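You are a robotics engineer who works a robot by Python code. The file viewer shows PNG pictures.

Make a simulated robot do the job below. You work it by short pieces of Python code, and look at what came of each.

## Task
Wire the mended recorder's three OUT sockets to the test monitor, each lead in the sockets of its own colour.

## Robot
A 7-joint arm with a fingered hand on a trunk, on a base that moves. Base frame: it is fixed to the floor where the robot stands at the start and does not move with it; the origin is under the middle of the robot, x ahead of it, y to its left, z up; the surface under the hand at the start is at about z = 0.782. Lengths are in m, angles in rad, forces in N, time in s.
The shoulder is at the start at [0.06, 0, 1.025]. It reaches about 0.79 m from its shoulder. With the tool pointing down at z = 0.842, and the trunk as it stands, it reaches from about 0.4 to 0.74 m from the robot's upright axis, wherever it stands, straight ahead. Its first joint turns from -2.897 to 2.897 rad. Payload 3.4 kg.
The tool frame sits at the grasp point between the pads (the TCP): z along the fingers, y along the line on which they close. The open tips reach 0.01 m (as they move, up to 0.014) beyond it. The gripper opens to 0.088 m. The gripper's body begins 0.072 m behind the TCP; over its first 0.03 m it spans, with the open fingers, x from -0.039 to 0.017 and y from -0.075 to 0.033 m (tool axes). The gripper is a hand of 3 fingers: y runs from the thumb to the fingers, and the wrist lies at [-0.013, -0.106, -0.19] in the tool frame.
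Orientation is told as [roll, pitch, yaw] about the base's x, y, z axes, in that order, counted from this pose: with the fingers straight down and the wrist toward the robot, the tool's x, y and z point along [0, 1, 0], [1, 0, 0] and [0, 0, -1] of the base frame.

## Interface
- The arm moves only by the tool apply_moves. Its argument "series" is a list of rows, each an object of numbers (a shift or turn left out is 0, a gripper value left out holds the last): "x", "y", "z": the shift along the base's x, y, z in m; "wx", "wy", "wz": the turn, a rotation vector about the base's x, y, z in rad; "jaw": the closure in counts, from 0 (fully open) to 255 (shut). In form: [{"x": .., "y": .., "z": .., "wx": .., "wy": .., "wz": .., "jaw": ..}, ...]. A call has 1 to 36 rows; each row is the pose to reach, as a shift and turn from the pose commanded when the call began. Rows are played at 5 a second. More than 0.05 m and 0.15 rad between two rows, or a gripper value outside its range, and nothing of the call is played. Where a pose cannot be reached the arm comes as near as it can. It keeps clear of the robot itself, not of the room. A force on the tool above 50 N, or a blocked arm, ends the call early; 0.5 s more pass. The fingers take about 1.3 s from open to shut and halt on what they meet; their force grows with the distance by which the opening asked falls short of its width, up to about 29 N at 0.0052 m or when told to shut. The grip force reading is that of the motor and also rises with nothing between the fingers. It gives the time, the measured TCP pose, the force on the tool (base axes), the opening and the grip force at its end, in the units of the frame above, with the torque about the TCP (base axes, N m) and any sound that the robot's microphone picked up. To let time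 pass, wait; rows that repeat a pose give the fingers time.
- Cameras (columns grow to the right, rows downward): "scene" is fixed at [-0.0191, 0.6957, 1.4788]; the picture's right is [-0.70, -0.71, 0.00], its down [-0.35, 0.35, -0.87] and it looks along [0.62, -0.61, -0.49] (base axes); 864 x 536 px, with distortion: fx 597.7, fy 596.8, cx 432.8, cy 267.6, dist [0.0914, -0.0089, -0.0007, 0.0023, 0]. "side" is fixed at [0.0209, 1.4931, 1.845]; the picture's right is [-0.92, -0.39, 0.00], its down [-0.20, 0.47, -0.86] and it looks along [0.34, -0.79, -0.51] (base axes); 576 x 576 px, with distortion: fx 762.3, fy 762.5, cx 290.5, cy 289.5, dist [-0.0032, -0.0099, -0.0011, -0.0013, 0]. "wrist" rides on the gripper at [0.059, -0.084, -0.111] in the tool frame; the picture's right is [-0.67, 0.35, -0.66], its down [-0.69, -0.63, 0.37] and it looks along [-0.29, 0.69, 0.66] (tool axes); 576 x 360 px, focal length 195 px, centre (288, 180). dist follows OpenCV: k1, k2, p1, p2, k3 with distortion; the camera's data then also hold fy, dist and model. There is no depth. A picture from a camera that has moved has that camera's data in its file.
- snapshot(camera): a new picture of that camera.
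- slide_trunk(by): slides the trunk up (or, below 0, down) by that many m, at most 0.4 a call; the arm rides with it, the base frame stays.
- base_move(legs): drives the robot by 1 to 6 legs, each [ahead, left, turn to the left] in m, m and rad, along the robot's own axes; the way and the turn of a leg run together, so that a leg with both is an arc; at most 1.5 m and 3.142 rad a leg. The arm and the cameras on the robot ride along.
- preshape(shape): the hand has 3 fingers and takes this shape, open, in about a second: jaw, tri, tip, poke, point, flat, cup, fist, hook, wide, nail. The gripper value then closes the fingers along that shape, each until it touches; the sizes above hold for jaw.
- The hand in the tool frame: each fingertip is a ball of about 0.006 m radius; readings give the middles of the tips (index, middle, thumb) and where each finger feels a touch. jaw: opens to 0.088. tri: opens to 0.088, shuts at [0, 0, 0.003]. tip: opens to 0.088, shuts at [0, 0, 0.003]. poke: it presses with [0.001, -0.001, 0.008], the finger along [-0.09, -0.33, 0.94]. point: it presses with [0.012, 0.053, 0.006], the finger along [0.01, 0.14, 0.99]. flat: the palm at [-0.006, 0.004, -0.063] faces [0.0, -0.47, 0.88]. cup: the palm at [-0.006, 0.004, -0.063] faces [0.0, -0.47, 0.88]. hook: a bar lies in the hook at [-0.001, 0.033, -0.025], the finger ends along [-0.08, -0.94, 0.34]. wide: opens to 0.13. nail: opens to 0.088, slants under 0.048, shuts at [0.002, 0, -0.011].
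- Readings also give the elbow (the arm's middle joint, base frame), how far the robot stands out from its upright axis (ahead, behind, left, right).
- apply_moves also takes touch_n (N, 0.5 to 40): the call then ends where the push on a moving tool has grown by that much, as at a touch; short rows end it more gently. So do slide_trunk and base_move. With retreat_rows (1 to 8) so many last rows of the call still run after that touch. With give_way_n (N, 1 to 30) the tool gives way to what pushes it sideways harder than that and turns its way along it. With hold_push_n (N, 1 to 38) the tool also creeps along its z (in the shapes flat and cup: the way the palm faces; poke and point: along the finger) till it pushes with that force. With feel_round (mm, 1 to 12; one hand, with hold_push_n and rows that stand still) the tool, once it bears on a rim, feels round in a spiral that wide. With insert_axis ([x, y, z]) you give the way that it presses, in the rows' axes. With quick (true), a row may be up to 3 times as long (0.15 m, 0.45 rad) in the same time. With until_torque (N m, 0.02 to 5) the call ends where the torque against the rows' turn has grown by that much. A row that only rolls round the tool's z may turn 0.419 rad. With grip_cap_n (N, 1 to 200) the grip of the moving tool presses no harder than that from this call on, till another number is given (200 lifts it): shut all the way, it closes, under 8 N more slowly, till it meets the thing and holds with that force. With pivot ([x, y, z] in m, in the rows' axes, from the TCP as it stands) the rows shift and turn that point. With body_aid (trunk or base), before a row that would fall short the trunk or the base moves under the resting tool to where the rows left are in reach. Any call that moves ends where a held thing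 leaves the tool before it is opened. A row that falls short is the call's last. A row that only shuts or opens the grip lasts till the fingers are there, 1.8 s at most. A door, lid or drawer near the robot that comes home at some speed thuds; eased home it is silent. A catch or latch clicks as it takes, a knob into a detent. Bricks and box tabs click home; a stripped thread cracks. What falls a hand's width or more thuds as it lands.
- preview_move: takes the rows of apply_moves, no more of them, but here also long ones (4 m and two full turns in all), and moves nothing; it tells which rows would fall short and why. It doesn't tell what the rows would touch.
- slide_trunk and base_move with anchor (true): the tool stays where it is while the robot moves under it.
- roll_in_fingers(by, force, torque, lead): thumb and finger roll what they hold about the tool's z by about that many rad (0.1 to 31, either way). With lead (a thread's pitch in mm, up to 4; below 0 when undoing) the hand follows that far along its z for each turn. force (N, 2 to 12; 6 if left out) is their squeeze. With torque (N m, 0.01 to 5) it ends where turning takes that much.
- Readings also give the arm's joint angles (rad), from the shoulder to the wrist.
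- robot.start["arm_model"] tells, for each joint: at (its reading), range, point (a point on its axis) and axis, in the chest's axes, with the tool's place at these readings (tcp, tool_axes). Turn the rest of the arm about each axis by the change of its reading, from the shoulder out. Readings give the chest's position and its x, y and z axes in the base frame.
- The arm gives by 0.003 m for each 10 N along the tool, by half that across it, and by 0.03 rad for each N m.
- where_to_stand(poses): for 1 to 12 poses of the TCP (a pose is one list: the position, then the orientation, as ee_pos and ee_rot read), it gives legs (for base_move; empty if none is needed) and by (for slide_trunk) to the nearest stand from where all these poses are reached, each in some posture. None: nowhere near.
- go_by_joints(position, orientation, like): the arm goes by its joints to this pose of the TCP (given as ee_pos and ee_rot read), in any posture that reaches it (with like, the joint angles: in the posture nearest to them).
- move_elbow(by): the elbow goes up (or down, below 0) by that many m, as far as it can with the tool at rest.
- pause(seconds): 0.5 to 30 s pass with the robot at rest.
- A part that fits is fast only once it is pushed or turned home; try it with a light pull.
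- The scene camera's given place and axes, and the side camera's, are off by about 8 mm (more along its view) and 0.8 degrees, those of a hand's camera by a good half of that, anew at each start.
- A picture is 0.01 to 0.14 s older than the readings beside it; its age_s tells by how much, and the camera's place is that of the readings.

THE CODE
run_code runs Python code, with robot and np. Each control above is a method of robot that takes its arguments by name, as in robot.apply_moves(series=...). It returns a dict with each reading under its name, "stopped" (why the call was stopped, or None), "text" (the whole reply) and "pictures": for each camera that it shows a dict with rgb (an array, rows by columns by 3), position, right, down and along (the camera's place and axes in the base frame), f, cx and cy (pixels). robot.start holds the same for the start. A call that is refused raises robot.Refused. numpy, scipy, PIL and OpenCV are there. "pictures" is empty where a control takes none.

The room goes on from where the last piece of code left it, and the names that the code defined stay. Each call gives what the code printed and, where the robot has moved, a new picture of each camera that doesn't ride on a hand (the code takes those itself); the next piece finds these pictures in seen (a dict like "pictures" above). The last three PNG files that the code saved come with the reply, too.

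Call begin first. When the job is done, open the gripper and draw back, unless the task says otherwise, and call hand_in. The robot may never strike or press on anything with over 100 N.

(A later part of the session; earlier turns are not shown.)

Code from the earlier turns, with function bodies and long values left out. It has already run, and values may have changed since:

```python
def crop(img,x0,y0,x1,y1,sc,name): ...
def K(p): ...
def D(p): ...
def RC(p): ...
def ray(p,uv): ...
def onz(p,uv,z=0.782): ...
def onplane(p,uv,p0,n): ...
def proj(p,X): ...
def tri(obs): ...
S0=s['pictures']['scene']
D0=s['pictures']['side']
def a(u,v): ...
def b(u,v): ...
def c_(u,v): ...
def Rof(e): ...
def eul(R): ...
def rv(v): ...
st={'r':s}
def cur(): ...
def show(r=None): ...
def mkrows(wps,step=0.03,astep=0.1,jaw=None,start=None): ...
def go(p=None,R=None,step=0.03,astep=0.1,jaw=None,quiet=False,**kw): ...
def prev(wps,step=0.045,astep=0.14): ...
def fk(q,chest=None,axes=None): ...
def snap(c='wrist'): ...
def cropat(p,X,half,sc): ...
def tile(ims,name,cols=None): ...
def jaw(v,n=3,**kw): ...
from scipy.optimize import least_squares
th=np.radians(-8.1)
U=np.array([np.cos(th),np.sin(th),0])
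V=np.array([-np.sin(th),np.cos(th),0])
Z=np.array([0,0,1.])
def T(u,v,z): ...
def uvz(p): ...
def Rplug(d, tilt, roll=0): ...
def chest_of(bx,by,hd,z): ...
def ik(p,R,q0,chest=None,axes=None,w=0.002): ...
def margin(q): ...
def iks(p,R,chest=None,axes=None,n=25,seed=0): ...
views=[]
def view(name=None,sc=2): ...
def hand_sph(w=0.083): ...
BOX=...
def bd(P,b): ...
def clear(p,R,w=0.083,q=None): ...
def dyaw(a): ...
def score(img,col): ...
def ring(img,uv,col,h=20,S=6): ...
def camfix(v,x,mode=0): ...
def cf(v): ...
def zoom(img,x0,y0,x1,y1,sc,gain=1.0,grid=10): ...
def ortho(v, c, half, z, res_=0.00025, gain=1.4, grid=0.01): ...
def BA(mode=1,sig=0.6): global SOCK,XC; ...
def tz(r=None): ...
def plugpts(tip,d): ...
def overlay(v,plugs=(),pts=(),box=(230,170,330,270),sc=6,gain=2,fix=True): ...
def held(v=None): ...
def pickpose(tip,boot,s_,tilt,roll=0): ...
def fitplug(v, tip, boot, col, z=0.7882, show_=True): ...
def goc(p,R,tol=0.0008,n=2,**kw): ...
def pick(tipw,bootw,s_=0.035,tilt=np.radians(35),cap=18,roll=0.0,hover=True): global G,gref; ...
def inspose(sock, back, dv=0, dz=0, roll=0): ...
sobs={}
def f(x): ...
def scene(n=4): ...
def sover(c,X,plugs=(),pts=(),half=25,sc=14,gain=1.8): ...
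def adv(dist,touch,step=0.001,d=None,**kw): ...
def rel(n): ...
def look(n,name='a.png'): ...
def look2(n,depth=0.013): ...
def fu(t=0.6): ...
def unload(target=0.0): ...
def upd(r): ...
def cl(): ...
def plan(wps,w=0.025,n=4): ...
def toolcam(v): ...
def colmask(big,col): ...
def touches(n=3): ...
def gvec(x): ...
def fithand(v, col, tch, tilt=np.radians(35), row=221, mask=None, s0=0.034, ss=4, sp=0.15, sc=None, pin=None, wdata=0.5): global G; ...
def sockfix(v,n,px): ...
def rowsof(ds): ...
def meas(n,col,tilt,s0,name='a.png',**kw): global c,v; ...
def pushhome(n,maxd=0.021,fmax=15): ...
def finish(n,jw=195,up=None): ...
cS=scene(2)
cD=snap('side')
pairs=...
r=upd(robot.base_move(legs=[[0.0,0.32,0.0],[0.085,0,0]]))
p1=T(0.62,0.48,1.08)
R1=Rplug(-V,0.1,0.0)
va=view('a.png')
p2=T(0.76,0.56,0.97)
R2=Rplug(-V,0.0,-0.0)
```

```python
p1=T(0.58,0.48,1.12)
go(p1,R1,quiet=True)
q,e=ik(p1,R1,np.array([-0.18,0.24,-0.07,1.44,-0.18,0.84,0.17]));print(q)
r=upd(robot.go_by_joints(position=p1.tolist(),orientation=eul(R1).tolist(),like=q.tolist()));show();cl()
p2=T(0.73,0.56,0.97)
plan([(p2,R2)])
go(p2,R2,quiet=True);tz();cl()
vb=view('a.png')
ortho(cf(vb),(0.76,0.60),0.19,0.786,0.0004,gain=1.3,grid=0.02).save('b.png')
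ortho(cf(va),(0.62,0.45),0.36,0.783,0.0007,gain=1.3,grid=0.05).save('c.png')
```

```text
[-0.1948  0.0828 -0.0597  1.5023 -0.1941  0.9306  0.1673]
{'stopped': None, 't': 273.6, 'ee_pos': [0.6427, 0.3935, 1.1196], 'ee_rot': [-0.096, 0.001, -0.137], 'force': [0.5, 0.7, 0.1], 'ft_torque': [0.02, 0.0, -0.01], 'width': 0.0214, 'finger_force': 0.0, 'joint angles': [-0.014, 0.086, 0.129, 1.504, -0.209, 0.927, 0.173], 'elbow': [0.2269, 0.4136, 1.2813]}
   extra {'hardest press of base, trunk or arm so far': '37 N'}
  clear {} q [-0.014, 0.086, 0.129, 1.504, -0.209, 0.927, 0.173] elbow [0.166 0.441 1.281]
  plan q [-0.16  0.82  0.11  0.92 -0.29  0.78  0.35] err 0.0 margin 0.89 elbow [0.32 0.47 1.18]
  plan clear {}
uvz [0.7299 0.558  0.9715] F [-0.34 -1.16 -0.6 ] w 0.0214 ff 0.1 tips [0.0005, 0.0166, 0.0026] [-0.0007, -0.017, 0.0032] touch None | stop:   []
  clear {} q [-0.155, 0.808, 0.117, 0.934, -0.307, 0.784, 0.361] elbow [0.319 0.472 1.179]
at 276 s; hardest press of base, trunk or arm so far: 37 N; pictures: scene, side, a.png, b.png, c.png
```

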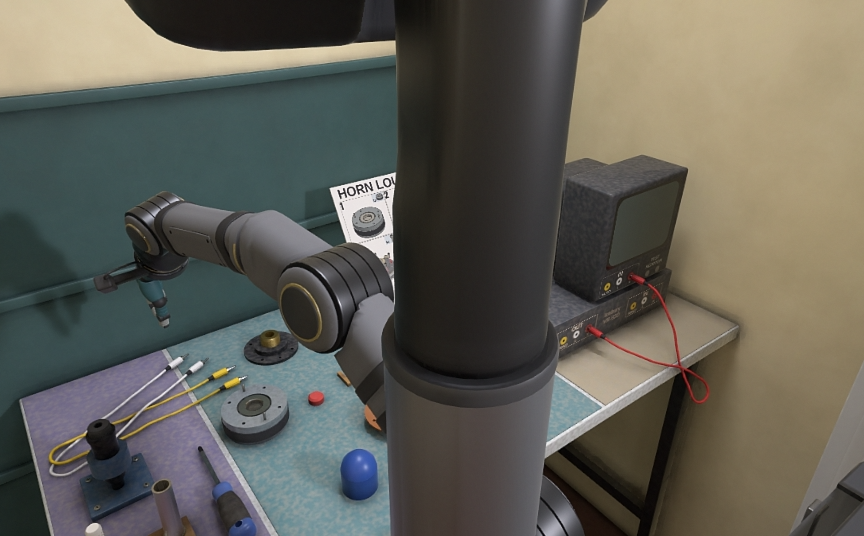

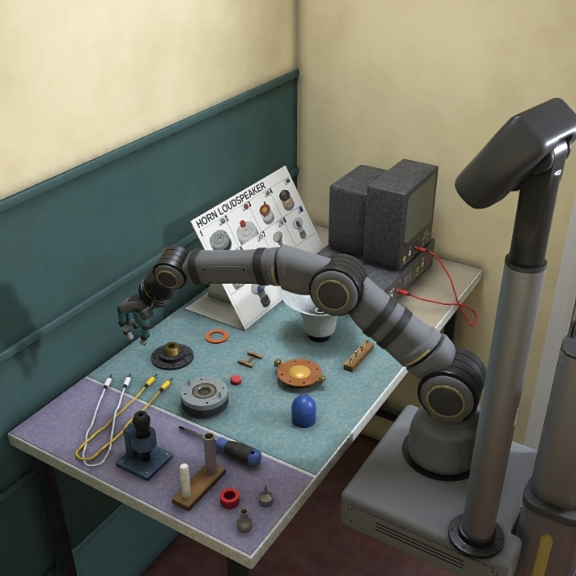

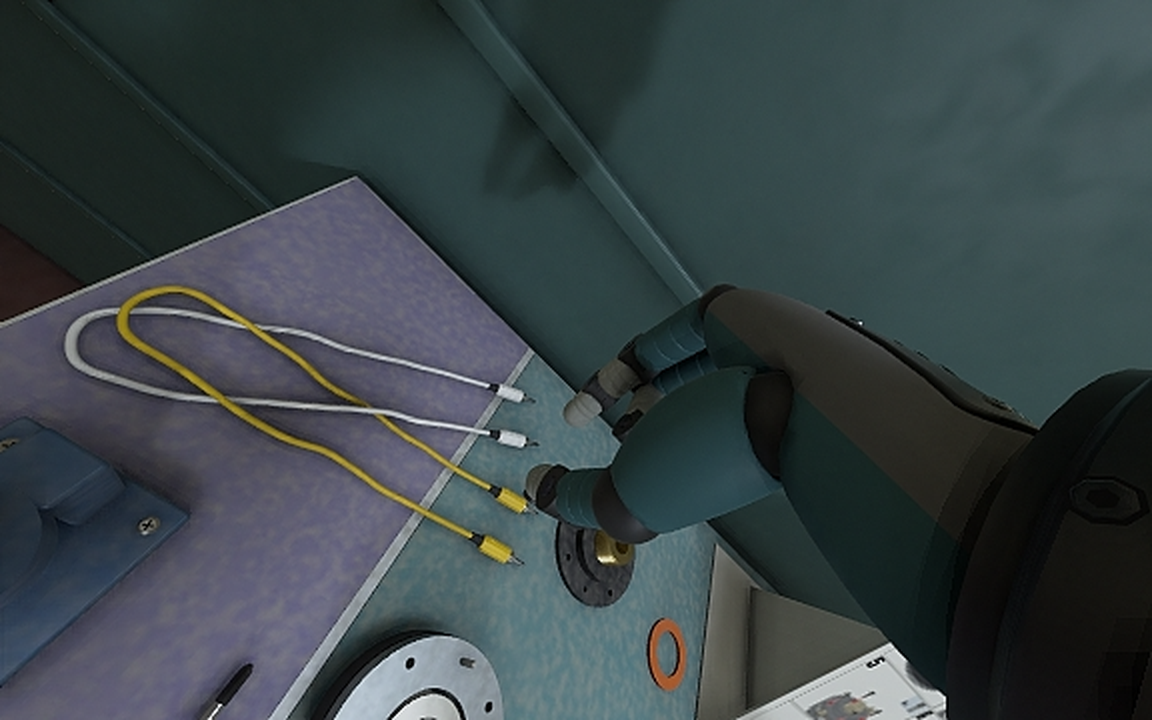

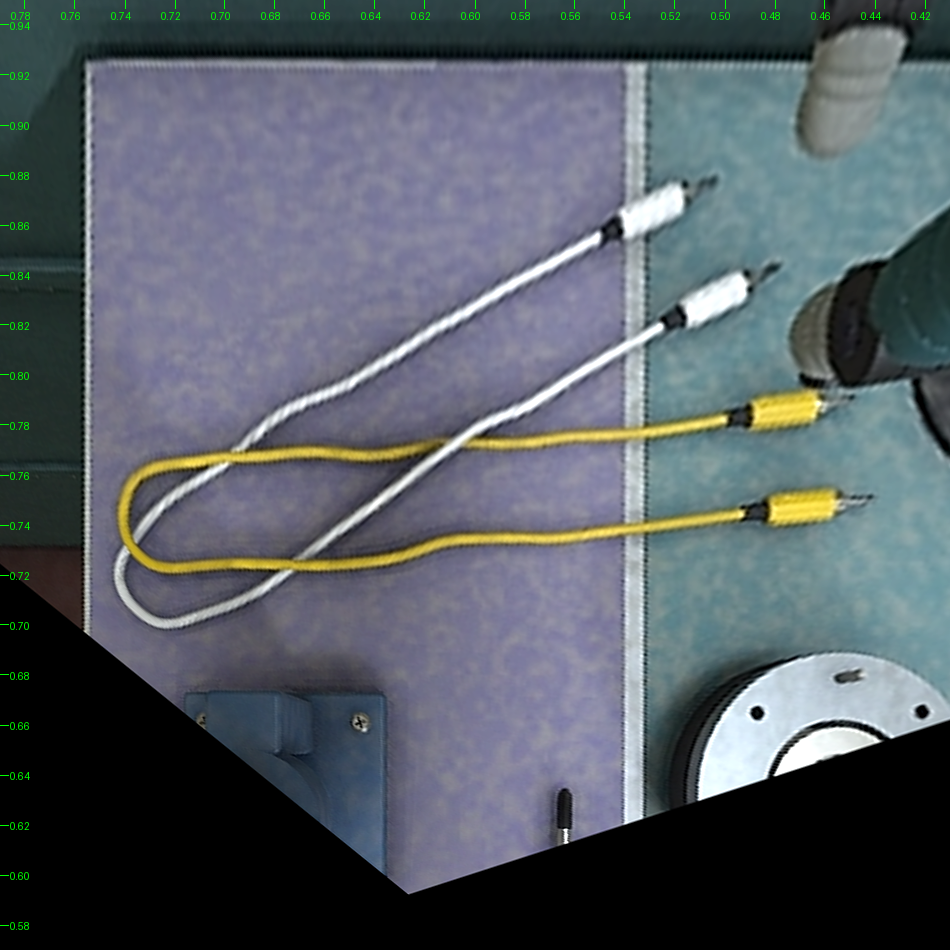

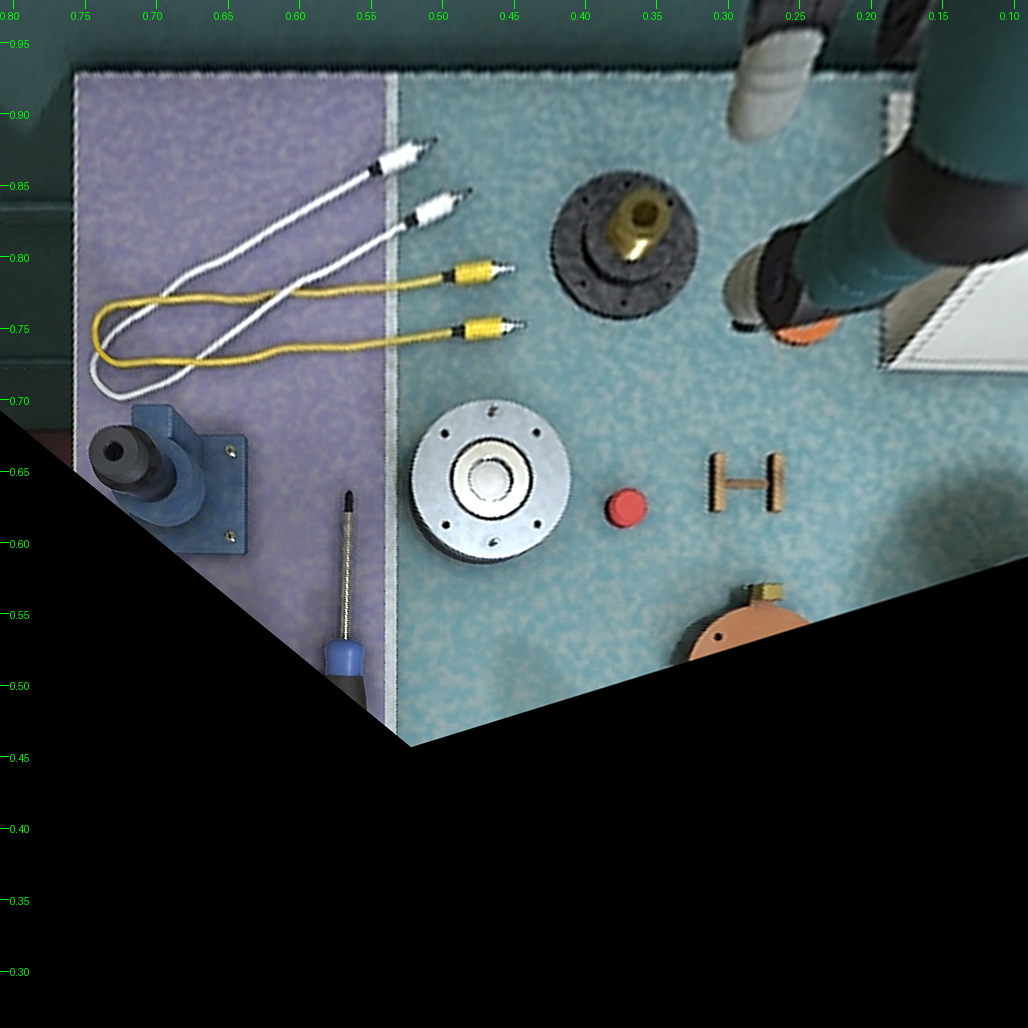

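```python
LM={'w1':(T(0.8655,0.530,0.788),(175.5,362.5),(107.5,382.5)),'w2':(T(0.8315,0.5045,0.788),(195.9,366.4),(127,381)),'y1':(T(0.7855,0.476,0.788),(219.6,372.9),(150.3,381)),'y2':(T(0.7475,0.4695,0.788),(231.1,382.9),(165.3,385)),'BL':(T(0.926,0.7555,0.782),(19.5,399),(8.5,434.5)),'FL':(T(0.312,0.7555,0.782),None,(250,560)),'redcap':(T(0.618,0.372,0.793),(316,396),(236,379)),'ring':(T(0.757,0.252,0.785),(339,334),(217,336)),
'FR':(T(0.312,-0.412,0.782),(740,326),(482,268))}
dsock=dict(oY=(578,762),oW=(607,735),oR=(636,706),mY=(672,542),mW=(698,516),mR=(725,492))
dobs=[(SOCK[n],(270+x/5-.4,150+y/5-.4),0.4) for n,(x,y) in dsock.items()]+[(X,b1,0.8) for X,a1,b1 in LM.values()]
sob=[(SOCK[n],sobs[n],0.1) for n in sobs]+[(X,a1,1.0) for X,a1,b1 in LM.values() if a1]
def calib(cam,ob):
    def f(x):
        c=camfix(cam,x,0);return np.r_[np.ravel([(proj(c,X)[0]-px)/s_ for X,px,s_ in ob]),x[:3]/0.01,x[3:]/0.014]
    r=least_squares(f,np.zeros(6),x_scale=0.001);c=camfix(cam,r.x,0);print(r.x,[(proj(c,X)[0]-px).round(1).tolist() for X,px,s_ in ob]);return r.x
XD=calib(D0,dobs);XS=calib(S0,sob)
def side(n=1):
    ps=[snap('side') for i in range(n)];c=camfix(ps[0],XD,0);c['rgb']=np.mean([p['rgb'] for p in ps],0).astype(np.uint8);return c
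cD=side()
def f(x): return np.r_[proj(cD,T(-0.0357+x[0],0.12+x[1],x[2]))[0]-(455,410),proj(cD,T(0.0502+x[0],0.4359+x[1],x[2]))[0]-(343,494)]
r=least_squares(f,[0.2,0.15,0.8]);print(r.x,r.fun)
for b_ in [(0.07,0.55),(0.085,0.55)]:
    ch,ax=chest_of(*T(*b_,0)[:2],th,1.0)
    for tl in (30,40):
        p_,R_,_=pickpose(T(0.844,0.478,0.7882),T(0.821,0.524,0.7882),0.035,np.radians(tl))
        q,e=ik(p_,R_,np.array([-0.1,1.2,0,0.6,0,0,0]),ch,ax);print(b_,tl,q.round(2),round(e,4),clear(p_,R_,0.025))
```

```text
[ 0.028  -0.0212 -0.0081 -0.0146 -0.0148 -0.0012] [[-0.3, 0.5], [-0.3, -0.1], [-0.3, -0.3], [-0.1, 0.2], [0.2, -0.0], [0.2, -0.5], [-1.2, -0.0], [-1.7, 0.3], [-1.1, 0.2], [-1.2, 0.2], [1.1, -1.5], [2.7, -0.7], [0.1, 0.0], [1.2, 1.4], [2.4, 1.7]]
[-0.0019  0.0003 -0.0049  0.0072  0.009  -0.0013] [[-0.0, 0.1], [-0.1, 0.2], [0.1, 0.0], [0.1, -0.1], [0.1, -0.2], [-0.0, -0.1], [0.1, -0.1], [0.2, 0.1], [-0.3, 0.0], [-0.6, -1.0], [-0.3, -1.0], [1.0, -0.7], [1.1, -1.0], [0.8, -0.3], [1.4, 0.6], [0.7, 2.5], [1.0, 1.4]]
[0.17   0.1671 0.8542] [ 0.0897  0.1199 -0.0785 -0.1052]
(0.07, 0.55) 30 [ 0.02  1.33  0.    0.57 -0.17  0.44 -0.54] 0.0001 {'table': (-0.002, 0), 'vise': (0.045, 9), 'magnet': (0.024, 9)}
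(0.07, 0.55) 40 [-0.12  1.28 -0.25  0.76 -0.29  0.26 -0.3 ] 0.0 {'table': (-0.002, 0), 'vise': (0.018, 11), 'magnet': (0.025, 9)}
(0.085, 0.55) 30 [ 0.02  1.21  0.    0.81 -0.22  0.33 -0.48] 0.0 {'table': (-0.002, 0), 'vise': (0.045, 9), 'magnet': (0.024, 9)}
(0.085, 0.55) 40 [-0.17  1.19 -0.31  0.93 -0.29  0.18 -0.26] 0.0 {'table': (-0.002, 0), 'vise': (0.018, 11), 'magnet': (0.025, 9)}
at 276 s; hardest press of base, trunk or arm so far: 37 N; pictures: none, as the robot has not moved
```

```python
go(T(0.55,0.56,1.1),Rplug(-V,0.1,-0.2),quiet=True)
p1=T(0.29,0.62,0.98);R1=Rplug(-V,0.0,-0.65)
plan([(T(0.36,0.62,1.08),R1),(p1,R1)])
prev([(T(0.36,0.62,1.08),R1),(p1,R1)])
for i in (2,3,8,9): pass
tile([zoom(views[5]['rgb'],170,0,350,120,5,1.8)],'a.png')
print('right leg',uvz(tri([(scene(1),(681,378)),(side(),(450,318))])[0]))
print(uvz(onz(cf(views[5]),(200,86),0)),uvz(onz(cf(views[6]),(193,88),0)),uvz(onz(cf(views[3]),(101,250),0)),uvz(onz(cf(views[8]),(27,205),0)))
```

```text
plan q [-0.3  -0.08  0.24  1.73  0.02  1.49  0.53] err 0.0 margin 0.52 elbow [0.12 0.45 1.29]
  plan q [-0.36 -0.25  0.29  2.22  0.08  1.17  0.61] err 0.0 margin 0.35 elbow [0.08 0.43 1.29]
  plan clear {}
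every row is in reach
fingertips at the last pose, as now bent (base frame): [[0.387, 0.572, 0.968], [0.396, 0.563, 1.015], [0.36, 0.575, 0.989]]
right leg [ 0.3907 -0.3952  0.6037]
[0.3781 0.7231 0.    ] [0.3788 0.7268 0.    ] [ 0.365  -0.3858  0.    ] [ 0.3699 -0.3715  0.    ]
at 279 s; hardest press of base, trunk or arm so far: 37 N; pictures: scene, side, a.png
```

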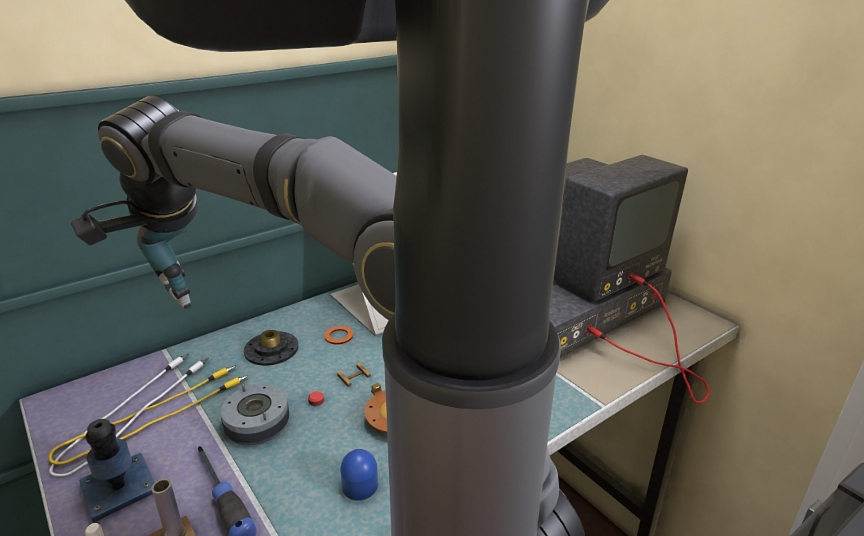

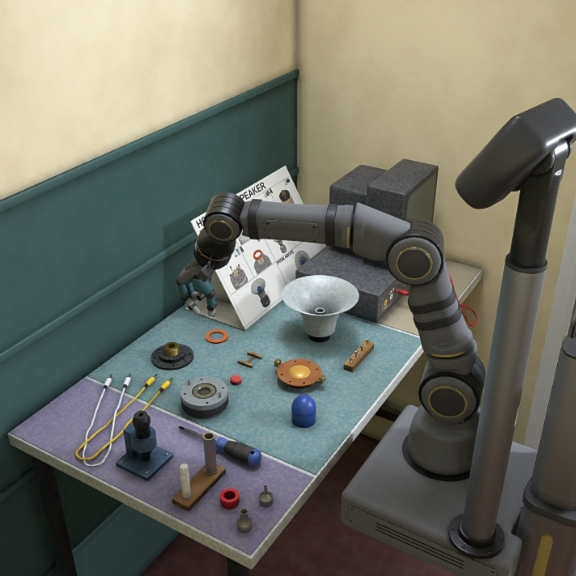

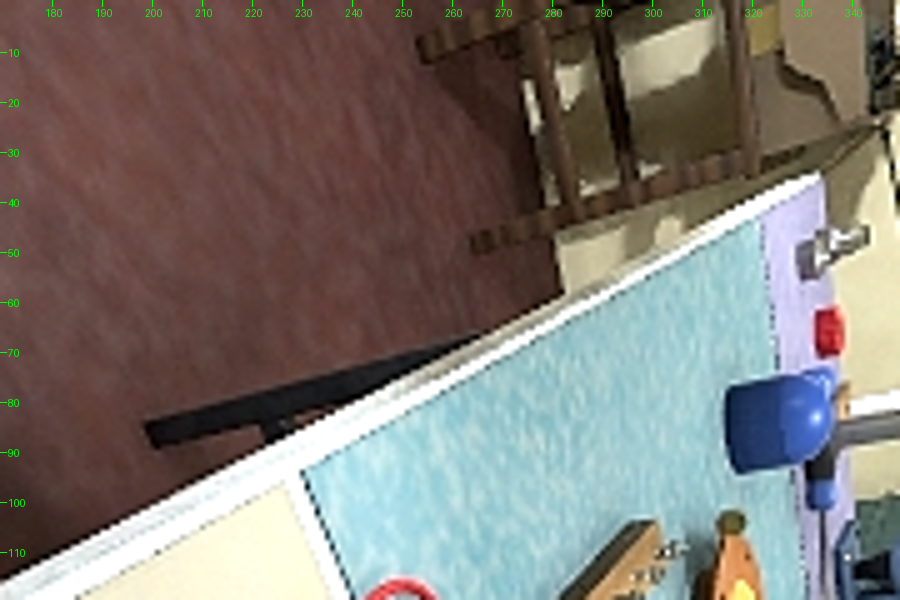

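```python
def base():
    r=st['r'];x,y,h=r['robot x, y, heading'];print('  base',uvz(np.array([x,y,0]))[:2].round(3),h,'chest',uvz(np.array(r['chest position'])).round(3),'stop',r['stopped'])
def drive(u,v,hd=None,**kw):
    x,y,h=st['r']['robot x, y, heading'];d=T(u,v,0)-[x,y,0];d=rv([0,0,-h])@d
    r=upd(robot.base_move(legs=[[float(d[0]),float(d[1]),0.0 if hd is None else float(hd-h)]],**kw));base();return r
base();drive(0.055,0.41);drive(0.092,0.41,touch_n=10)
tW,bW=T(0.844,0.478,0.7882),T(0.821,0.524,0.7882)
p_,R_,dw=pickpose(tW,bW,0.035,np.radians(30))
pv=p_+0.07*Z+0.03*dw-0.02*U;Rv=Rplug(dw,0.35)
plan([(T(0.74,0.50,0.98),Rv),(pv,Rv),(p_+0.03*Z,R_),(p_,R_)])
```

```text
base [0.053 0.433] -0.142 chest [0.051 0.437 1.025] stop None
  base [0.054 0.413] -0.142 chest [0.052 0.413 1.024] stop None
  base [0.092 0.403] -0.14 chest [0.093 0.412 1.026] stop None
  plan q [-0.05  0.58  0.2   1.31 -0.38  0.56 -0.15] err 0.0 margin 1.25 elbow [0.32 0.43 1.23]
  plan q [-0.05  1.13  0.2   0.78 -0.39  0.54 -0.25] err 0.0 margin 0.75 elbow [0.4  0.43 1.11]
  plan q [-0.25  1.24 -0.04  0.73 -0.52  0.45 -0.01] err 0.0 margin 0.7 elbow [0.4  0.47 1.08]
  plan q [-0.25  1.32 -0.06  0.69 -0.53  0.42  0.03] err 0.0 margin 0.66 elbow [0.41 0.47 1.06]
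  plan clear {'brass': (0.047, 1), 'table': (-0.002, 0), 'vise': (0.045, 9), 'magnet': (0.024, 9)}
at 281 s; hardest press of base, trunk or arm so far: 37 N; pictures: scene, side
```

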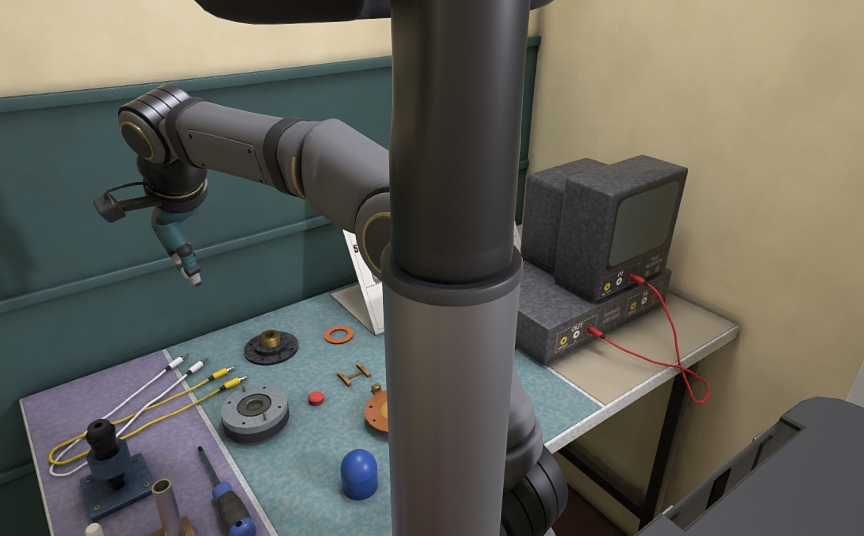

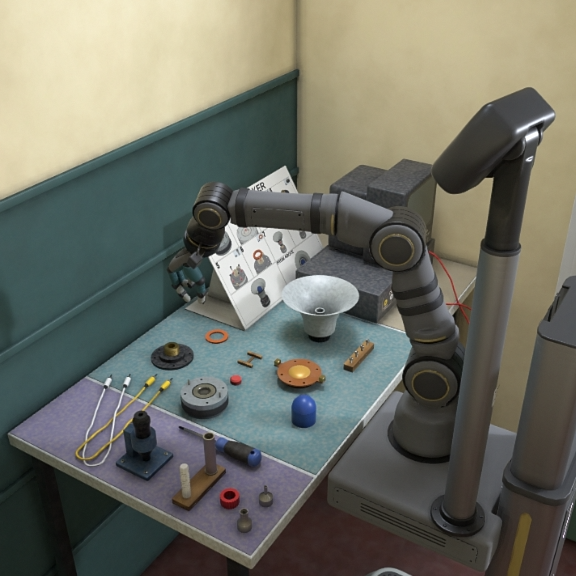

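```python
def Rp(psi,phi,tilt=30,roll=0):
    return rv(Z*np.radians(psi))@rv(-V*np.radians(phi))@Rplug(U,np.radians(tilt),roll)
go(T(0.74,0.50,0.98),Rv,quiet=True);go(pv,Rv,step=0.02,quiet=True,jaw=180);tz();cl()
v=view()
tW,bW=fitplug(v,tW,bW,'W');print(uvz(tW),uvz(bW))
m0=proj(cf(v),(tW+bW)/2)[0].astype(int)
tile([overlay(v,[(tW,(tW-bW)/0.053)],box=(m0[0]-40,m0[1]-40,m0[0]+40,m0[1]+40),sc=7,gain=1.2),ortho(cf(v),(0.825,0.505),0.06,0.7883,0.0002,gain=1.1)],'a.png')
LW=[(T(0.825,0.52,0.85),Rp(-63,5)),(T(0.81,0.55,0.95),Rp(-60,30)),(T(0.80,0.58,1.05),Rp(-50,60)),(T(0.79,0.60,1.2),Rp(-40,85)),(T(0.77,0.58,1.35),Rp(-30,90)),(T(0.74,0.56,1.45),Rp(-30,90)),(T(0.66,0.50,1.52),Rp(-30,90)),(T(0.55,0.42,1.55),Rp(-30,90))]
plan(LW)
```

```text
uvz [0.8222 0.4837 0.8571] F [0.37 0.96 0.5 ] w 0.0254 ff 0.1 tips [-0.0006, 0.0183, 0.003] [0.0002, -0.0203, 0.0031] touch None | stop:   []
  clear {'brass': (0.047, 1)} q [-0.059, 1.133, 0.183, 0.764, -0.372, 0.548, -0.264] elbow [0.403 0.428 1.104]
[0.842  0.4799 0.7882] [0.8174 0.5268 0.7882]
  plan q [-0.34  1.17 -0.15  0.79 -0.56  0.47  0.06] err 0.0 margin 0.76 elbow [0.39 0.49 1.1 ]
  plan q [-0.7   1.04 -0.54  0.99 -0.85  0.52  0.31] err 0.0 margin 0.95 elbow [0.35 0.55 1.13]
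  plan q [-1.08  1.12 -1.07  1.21 -1.32  0.39  0.74] err 0.0 margin 0.93 elbow [0.29 0.61 1.12]
  plan q [-1.18  1.11 -1.36  1.29 -2.17  0.41  1.4 ] err 0.0001 margin 0.7 elbow [0.27 0.62 1.13]
  plan q [-0.79  0.46 -0.61  1.22 -2.82  0.45  1.17] err 0.0003 margin 0.04 elbow [0.27 0.5  1.25]
  plan q [-0.23  0.34  0.19  1.   -2.41  0.26  0.37] err 0.0001 margin 0.45 elbow [0.27 0.44 1.26]
  plan q [ 0.03  0.04  0.31  1.14 -1.81  0.08 -0.14] err 0.0002 margin 1.05 elbow [0.2  0.42 1.28]
  plan q [ 0.39 -0.37  0.23  1.4  -1.78 -0.3   0.12] err 0.0 margin 1.08 elbow [0.1  0.44 1.28]
  plan clear {'brass': (0.054, 1), 'vise': (0.013, 9), 'table': (0.06, 0)}
at 286 s; hardest press of base, trunk or arm so far: 37 N; pictures: scene, side, a.png
```

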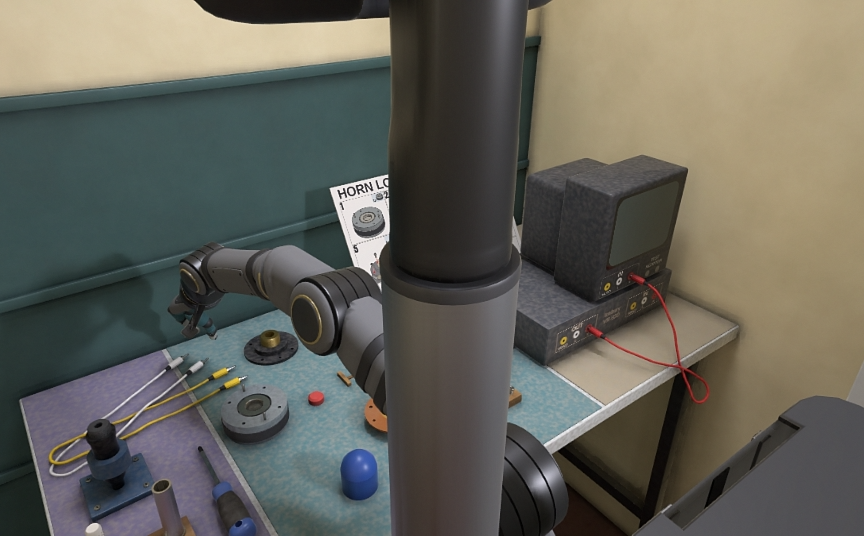

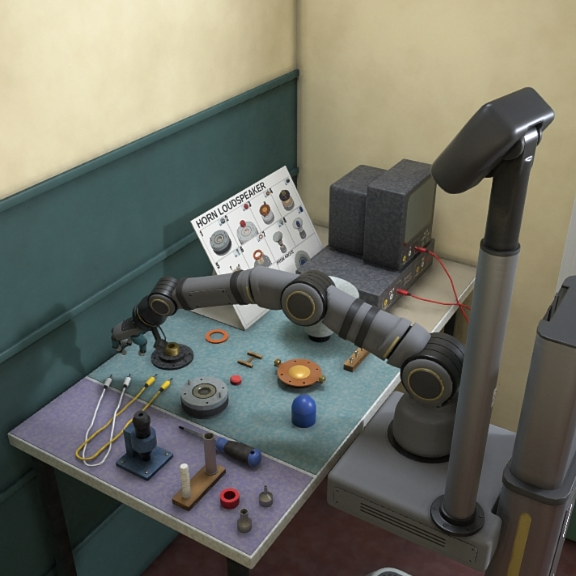

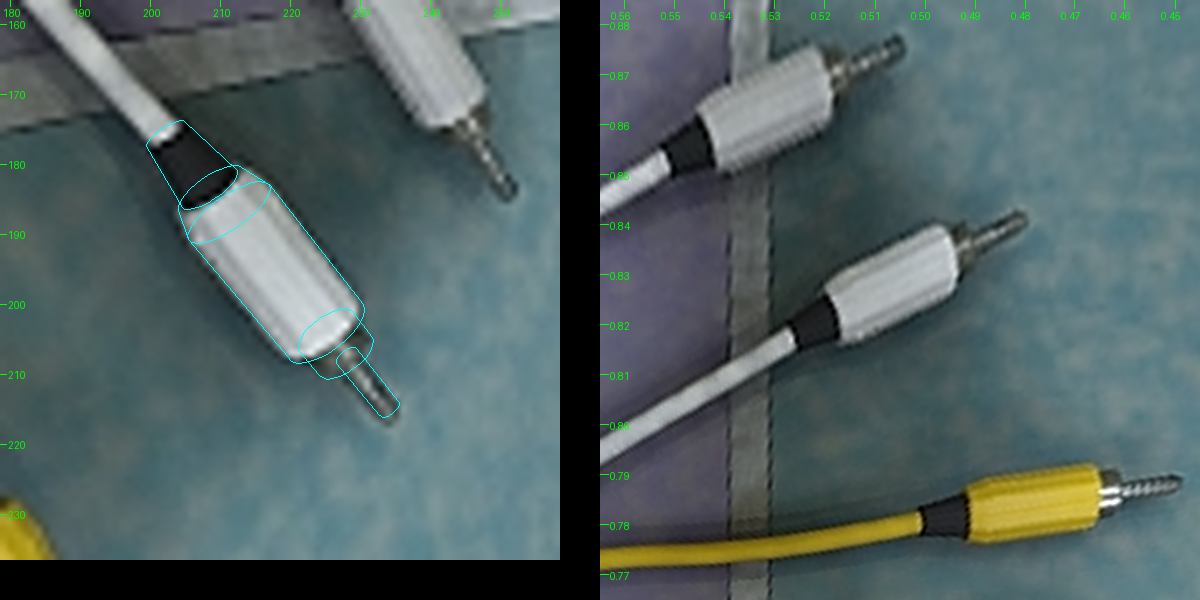

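```python
LW=[(T(0.825,0.515,0.85),Rp(-63,0)),(T(0.815,0.53,0.95),Rp(-63,20)),(T(0.80,0.55,1.05),Rp(-65,45)),(T(0.79,0.56,1.2),Rp(-68,70)),(T(0.77,0.56,1.32),Rp(-72,75)),(T(0.74,0.55,1.43),Rp(-75,75)),(T(0.66,0.48,1.52),Rp(-80,75)),(T(0.55,0.38,1.55),Rp(-85,75))]
plan(LW)
dW=(tW-bW)/0.053
ims=pick(tW+0.0005*dW,bW,s_=0.0335,tilt=np.radians(30),cap=18);cl()
go(cur()[0]+[0,0,0.03],None,step=0.006,quiet=True);tz()
v=view();ims.append(overlay(v,[held(v)],gain=1.3))
tile(ims,'a.png',2)
```

```text
plan q [-0.26  1.16 -0.04  0.77 -0.5   0.49 -0.04] err 0.0 margin 0.74 elbow [0.4  0.47 1.1 ]
  plan q [-0.53  1.   -0.34  0.91 -0.73  0.57  0.16] err 0.0 margin 0.87 elbow [0.36 0.52 1.14]
  plan q [-0.76  1.   -0.58  0.87 -0.98  0.77  0.22] err 0.0 margin 0.84 elbow [0.34 0.56 1.14]
  plan q [-0.74  1.06 -0.69  0.53 -1.1   0.94 -0.09] err 0.0 margin 0.5 elbow [0.35 0.56 1.13]
  plan q [-0.65  1.02 -0.64  0.25 -1.05  1.01 -0.44] err 0.0226 margin 0.21 elbow [0.35 0.54 1.14]
  plan q [-0.67  0.85 -0.63  0.24 -1.03  1.01 -0.64] err 0.0541 margin 0.21 elbow [0.33 0.53 1.18]
  plan q [-0.67  0.65 -0.64  0.24 -1.    1.07 -0.85] err 0.0478 margin 0.21 elbow [0.31 0.51 1.22]
  plan q [-0.66  0.44 -0.67  0.27 -0.98  1.18 -1.04] err 0.0027 margin 0.24 elbow [0.27 0.48 1.25]
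  plan clear {'brass': (0.053, 1), 'vise': (0.034, 9), 'table': (0.059, 0)}
uvz [0.8274 0.5076 0.8237] F [ 0.66 -0.41  0.6 ] w 0.0254 ff 0.0 tips [-0.0006, 0.0183, 0.003] [0.0002, -0.0203, 0.0031] touch None | stop:   []
uvz [0.828  0.5088 0.7987] F [-0.61 -0.69  0.4 ] w 0.0254 ff 0.0 tips [-0.0006, 0.0183, 0.003] [0.0002, -0.0203, 0.0031] touch None | stop:   []
uvz [0.8255 0.5099 0.7926] F [-0.2  -0.03 -0.2 ] w 0.026 ff 0.2 tips [-0.0006, 0.0183, 0.003] [0.0002, -0.0203, 0.0031] touch None | stop: stopped in row 9: the force on the tool changed by as much a  []
uvz [0.826  0.5072 0.793 ] F [ 0.57 -0.02  1.93] w 0.0073 ff 9.9 tips [0.0018, 0.0086, 0.0039] [-0.0007, -0.0093, 0.002] touch [[0.002, 0.0077, 0.0047], None, [0.0011, -0.0047, 0.0022]] | stop:   []
uvz [0.8263 0.5074 0.7927] F [ 1.16 -0.56  2.63] w 0.0059 ff 18.1 tips [0.0019, 0.009, 0.0036] [-0.0007, -0.0093, 0.002] touch [[0.0022, 0.0063, 0.0044], None, [0.0001, -0.0049, 0.0017]] | stop:   []
{'tip': array([-0.0256,  0.001 ,  0.0199]), 'd': array([-0.8668, -0.0034,  0.4986])}
  clear {'table': (0.002, 1), 'vise': (0.049, 9), 'magnet': (0.022, 9)} q [-0.25, 1.278, -0.065, 0.744, -0.504, 0.394, -0.016] elbow [0.405 0.474 1.069]
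uvz [0.8248 0.5076 0.8233] F [ 0.41  0.66 -0.7 ] w 0.0063 ff 7.4 tips [0.0008, 0.009, 0.0035] [0.0011, -0.0102, 0.003] touch [[0.0011, 0.0048, 0.0033], None, [0.0007, -0.0059, 0.0032]] | stop:   []
at 297 s; hardest press of base, trunk or arm so far: 37 N; pictures: scene, side, a.png
```

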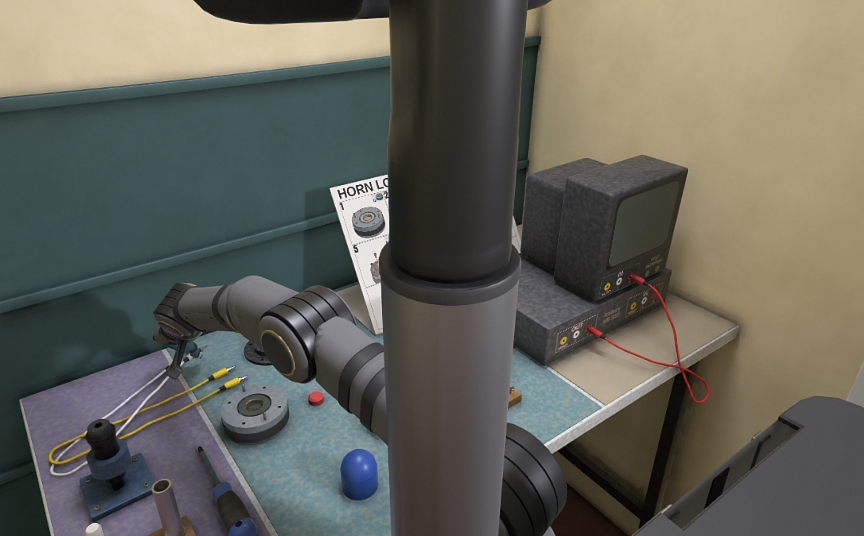

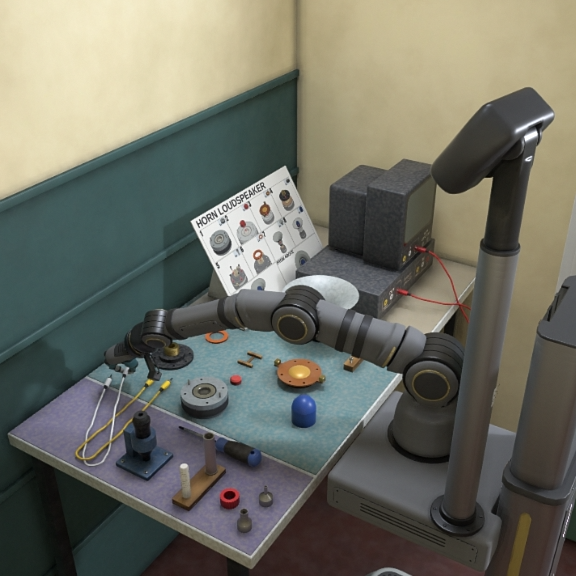

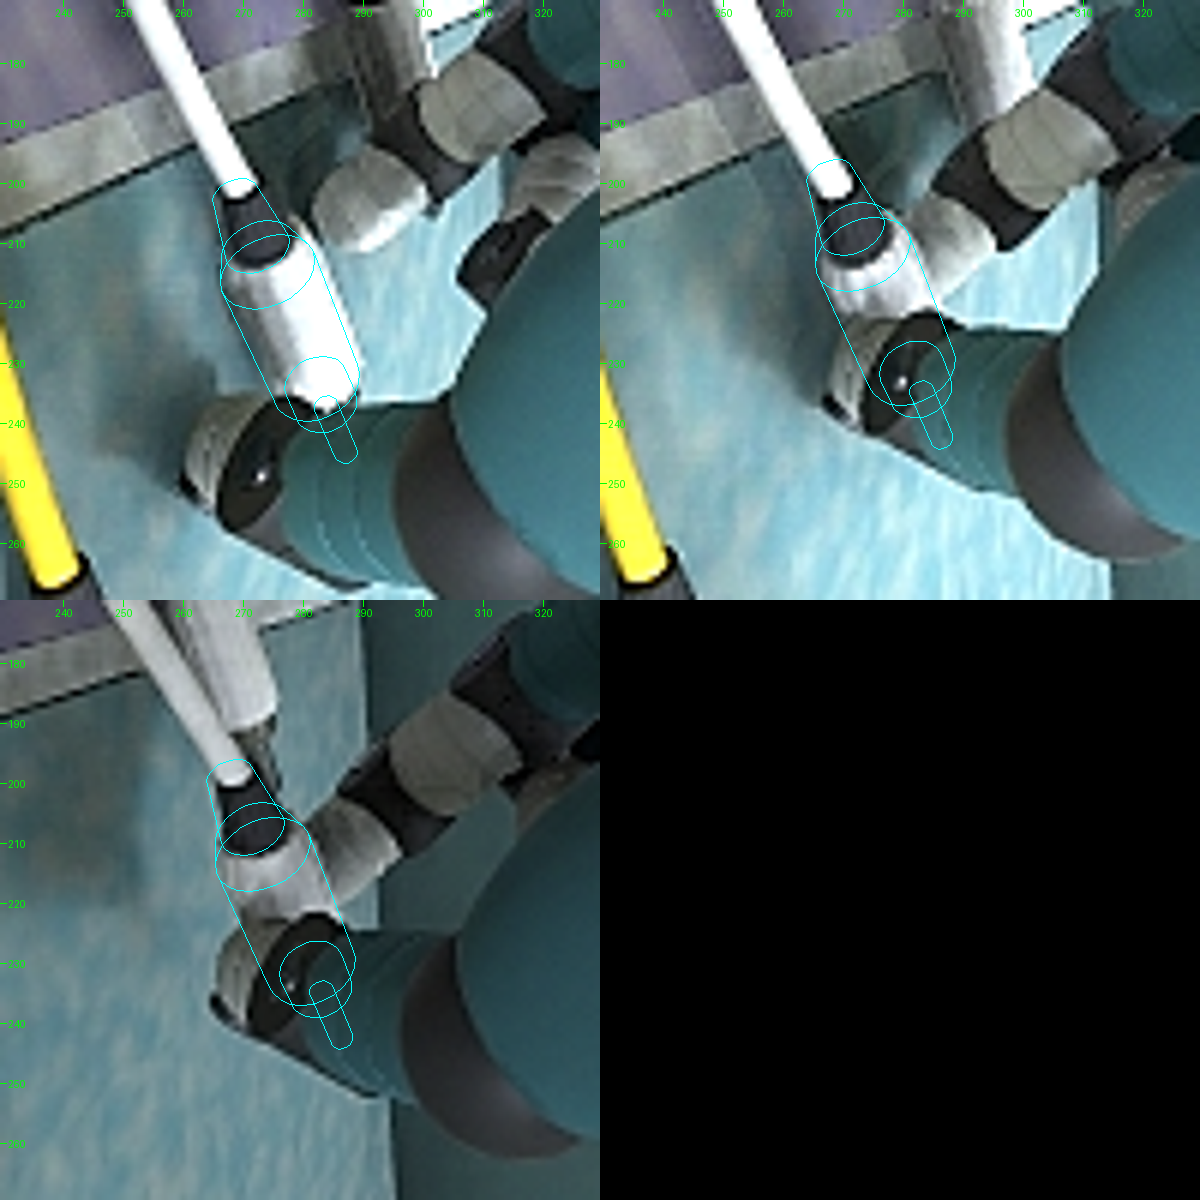

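```python
def tang(name='a.png',hi=False):
    c=scene(1);d=side()
    tile([zoom(c['rgb'],20,200 if hi else 300,290,520,3,1.1,grid=20),zoom(d['rgb'],20,210 if hi else 300,240,500,4,1.1,grid=20)],name);return c,d
for p_,R_ in [(T(0.825,0.515,0.86),Rp(-63,3)),(T(0.815,0.53,0.95),Rp(-60,22)),(T(0.80,0.55,1.05),Rp(-58,48))]:
    go(p_,R_,step=0.012,astep=0.05,quiet=True);tz();cl()
v=view('b.png');c,d=tang()
```

```text
uvz [0.8256 0.5156 0.8588] F [ 0.08 -0.59 -0.1 ] w 0.0051 ff 7.7 tips [0.0008, 0.009, 0.0035] [0.0001, -0.0094, 0.0024] touch [[0.0015, 0.0049, 0.0031], None, [0.0001, -0.0059, 0.0033]] | stop:   []
  clear {'vise': (0.036, 9)} q [-0.304, 1.141, -0.106, 0.792, -0.522, 0.492, 0.002] elbow [0.393 0.482 1.101]
uvz [0.8157 0.5312 0.9508] F [-0.49  0.64  0.5 ] w 0.0051 ff 8.5 tips [0.0008, 0.009, 0.0035] [0.0001, -0.0094, 0.0024] touch [[0.0013, 0.0051, 0.0031], None, [-0.0007, -0.0066, 0.0035]] | stop:   []
  clear {'vise': (0.047, 9)} q [-0.56, 0.974, -0.393, 0.976, -0.738, 0.496, 0.154] elbow [0.356 0.523 1.146]
uvz [0.7984 0.5477 1.0497] F [ 0.03  0.51 -1.3 ] w 0.0056 ff 8.2 tips [0.0008, 0.009, 0.0035] [-0.0004, -0.0093, 0.002] touch [[0.0002, 0.0043, 0.0032], None, [0.0003, -0.0065, 0.0032]] | stop:   []
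  clear {} q [-0.89, 0.942, -0.77, 1.117, -1.073, 0.532, 0.368] elbow [0.314 0.572 1.155]
at 303 s; hardest press of base, trunk or arm so far: 37 N; pictures: scene, side, b.png, a.png
```

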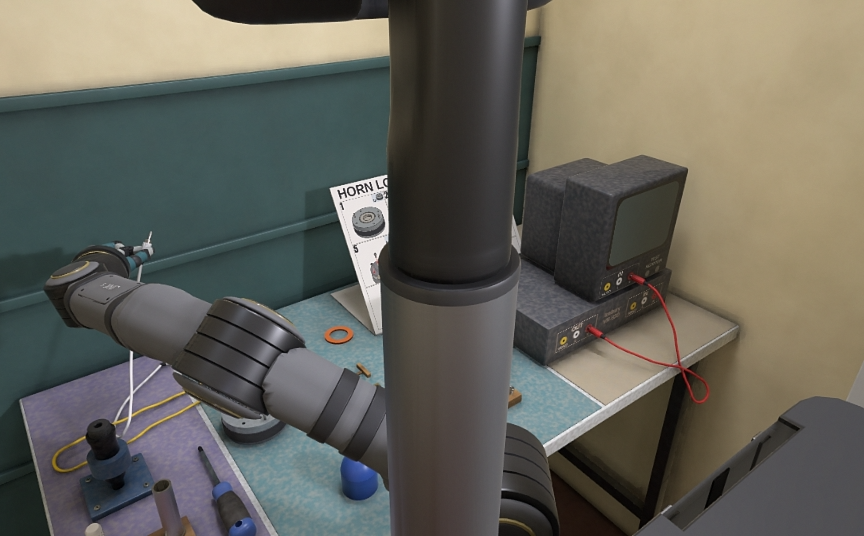

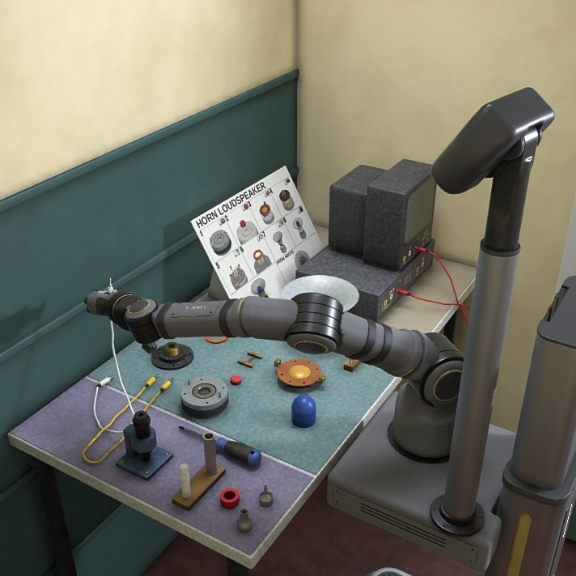

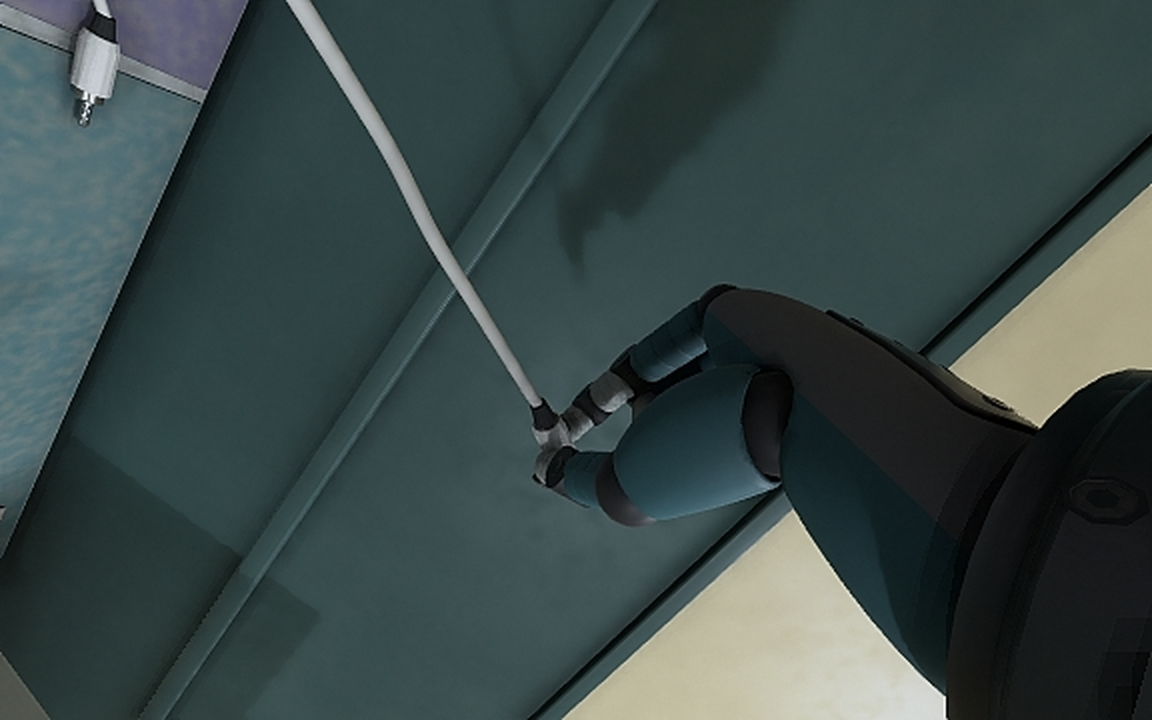

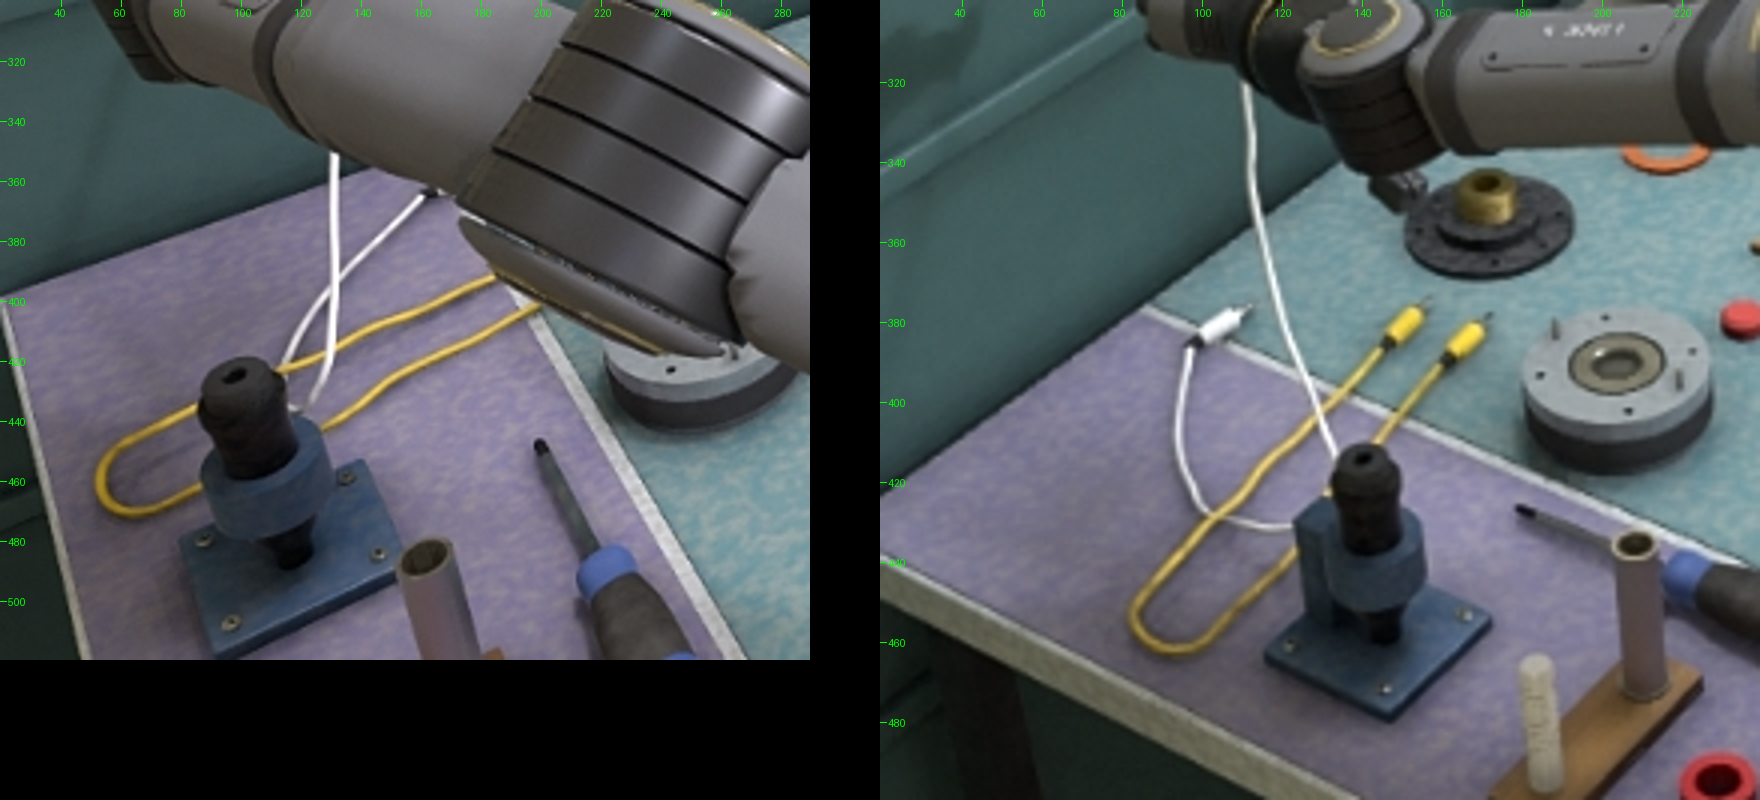

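```python
go(T(0.735,0.57,1.09),Rp(-62,58),step=0.012,astep=0.05,quiet=True);tz();cl()
r=upd(robot.slide_trunk(by=0.08,touch_n=6));tz();cl();print(r['trunk travel left (down, up)'])
c,d=tang()
```

```text
uvz [0.7357 0.5718 1.0899] F [ 0.52 -0.13 -0.1 ] w 0.0056 ff 7.8 tips [0.0008, 0.009, 0.0035] [-0.0004, -0.0093, 0.002] touch [[0.0002, 0.0046, 0.0033], None, [0.0007, -0.006, 0.0023]] | stop:   []
  clear {} q [-1.166, 0.876, -0.911, 1.316, -1.199, 0.714, 0.456] elbow [0.266 0.596 1.176]
uvz [0.7371 0.573  1.1704] F [-0.58 -0.18  0.5 ] w 0.0066 ff 8.0 tips [0.0008, 0.009, 0.0035] [-0.0004, -0.0093, 0.002] touch [[0.0004, 0.0048, 0.0033], None, [0.0, -0.0056, 0.0027]] | stop:   []
  clear {} q [-1.159, 0.873, -0.904, 1.311, -1.203, 0.719, 0.452] elbow [0.262 0.596 1.257]
[-0.578, 0.012]
at 311 s; hardest press of base, trunk or arm so far: 37 N; pictures: scene, side, a.png
```

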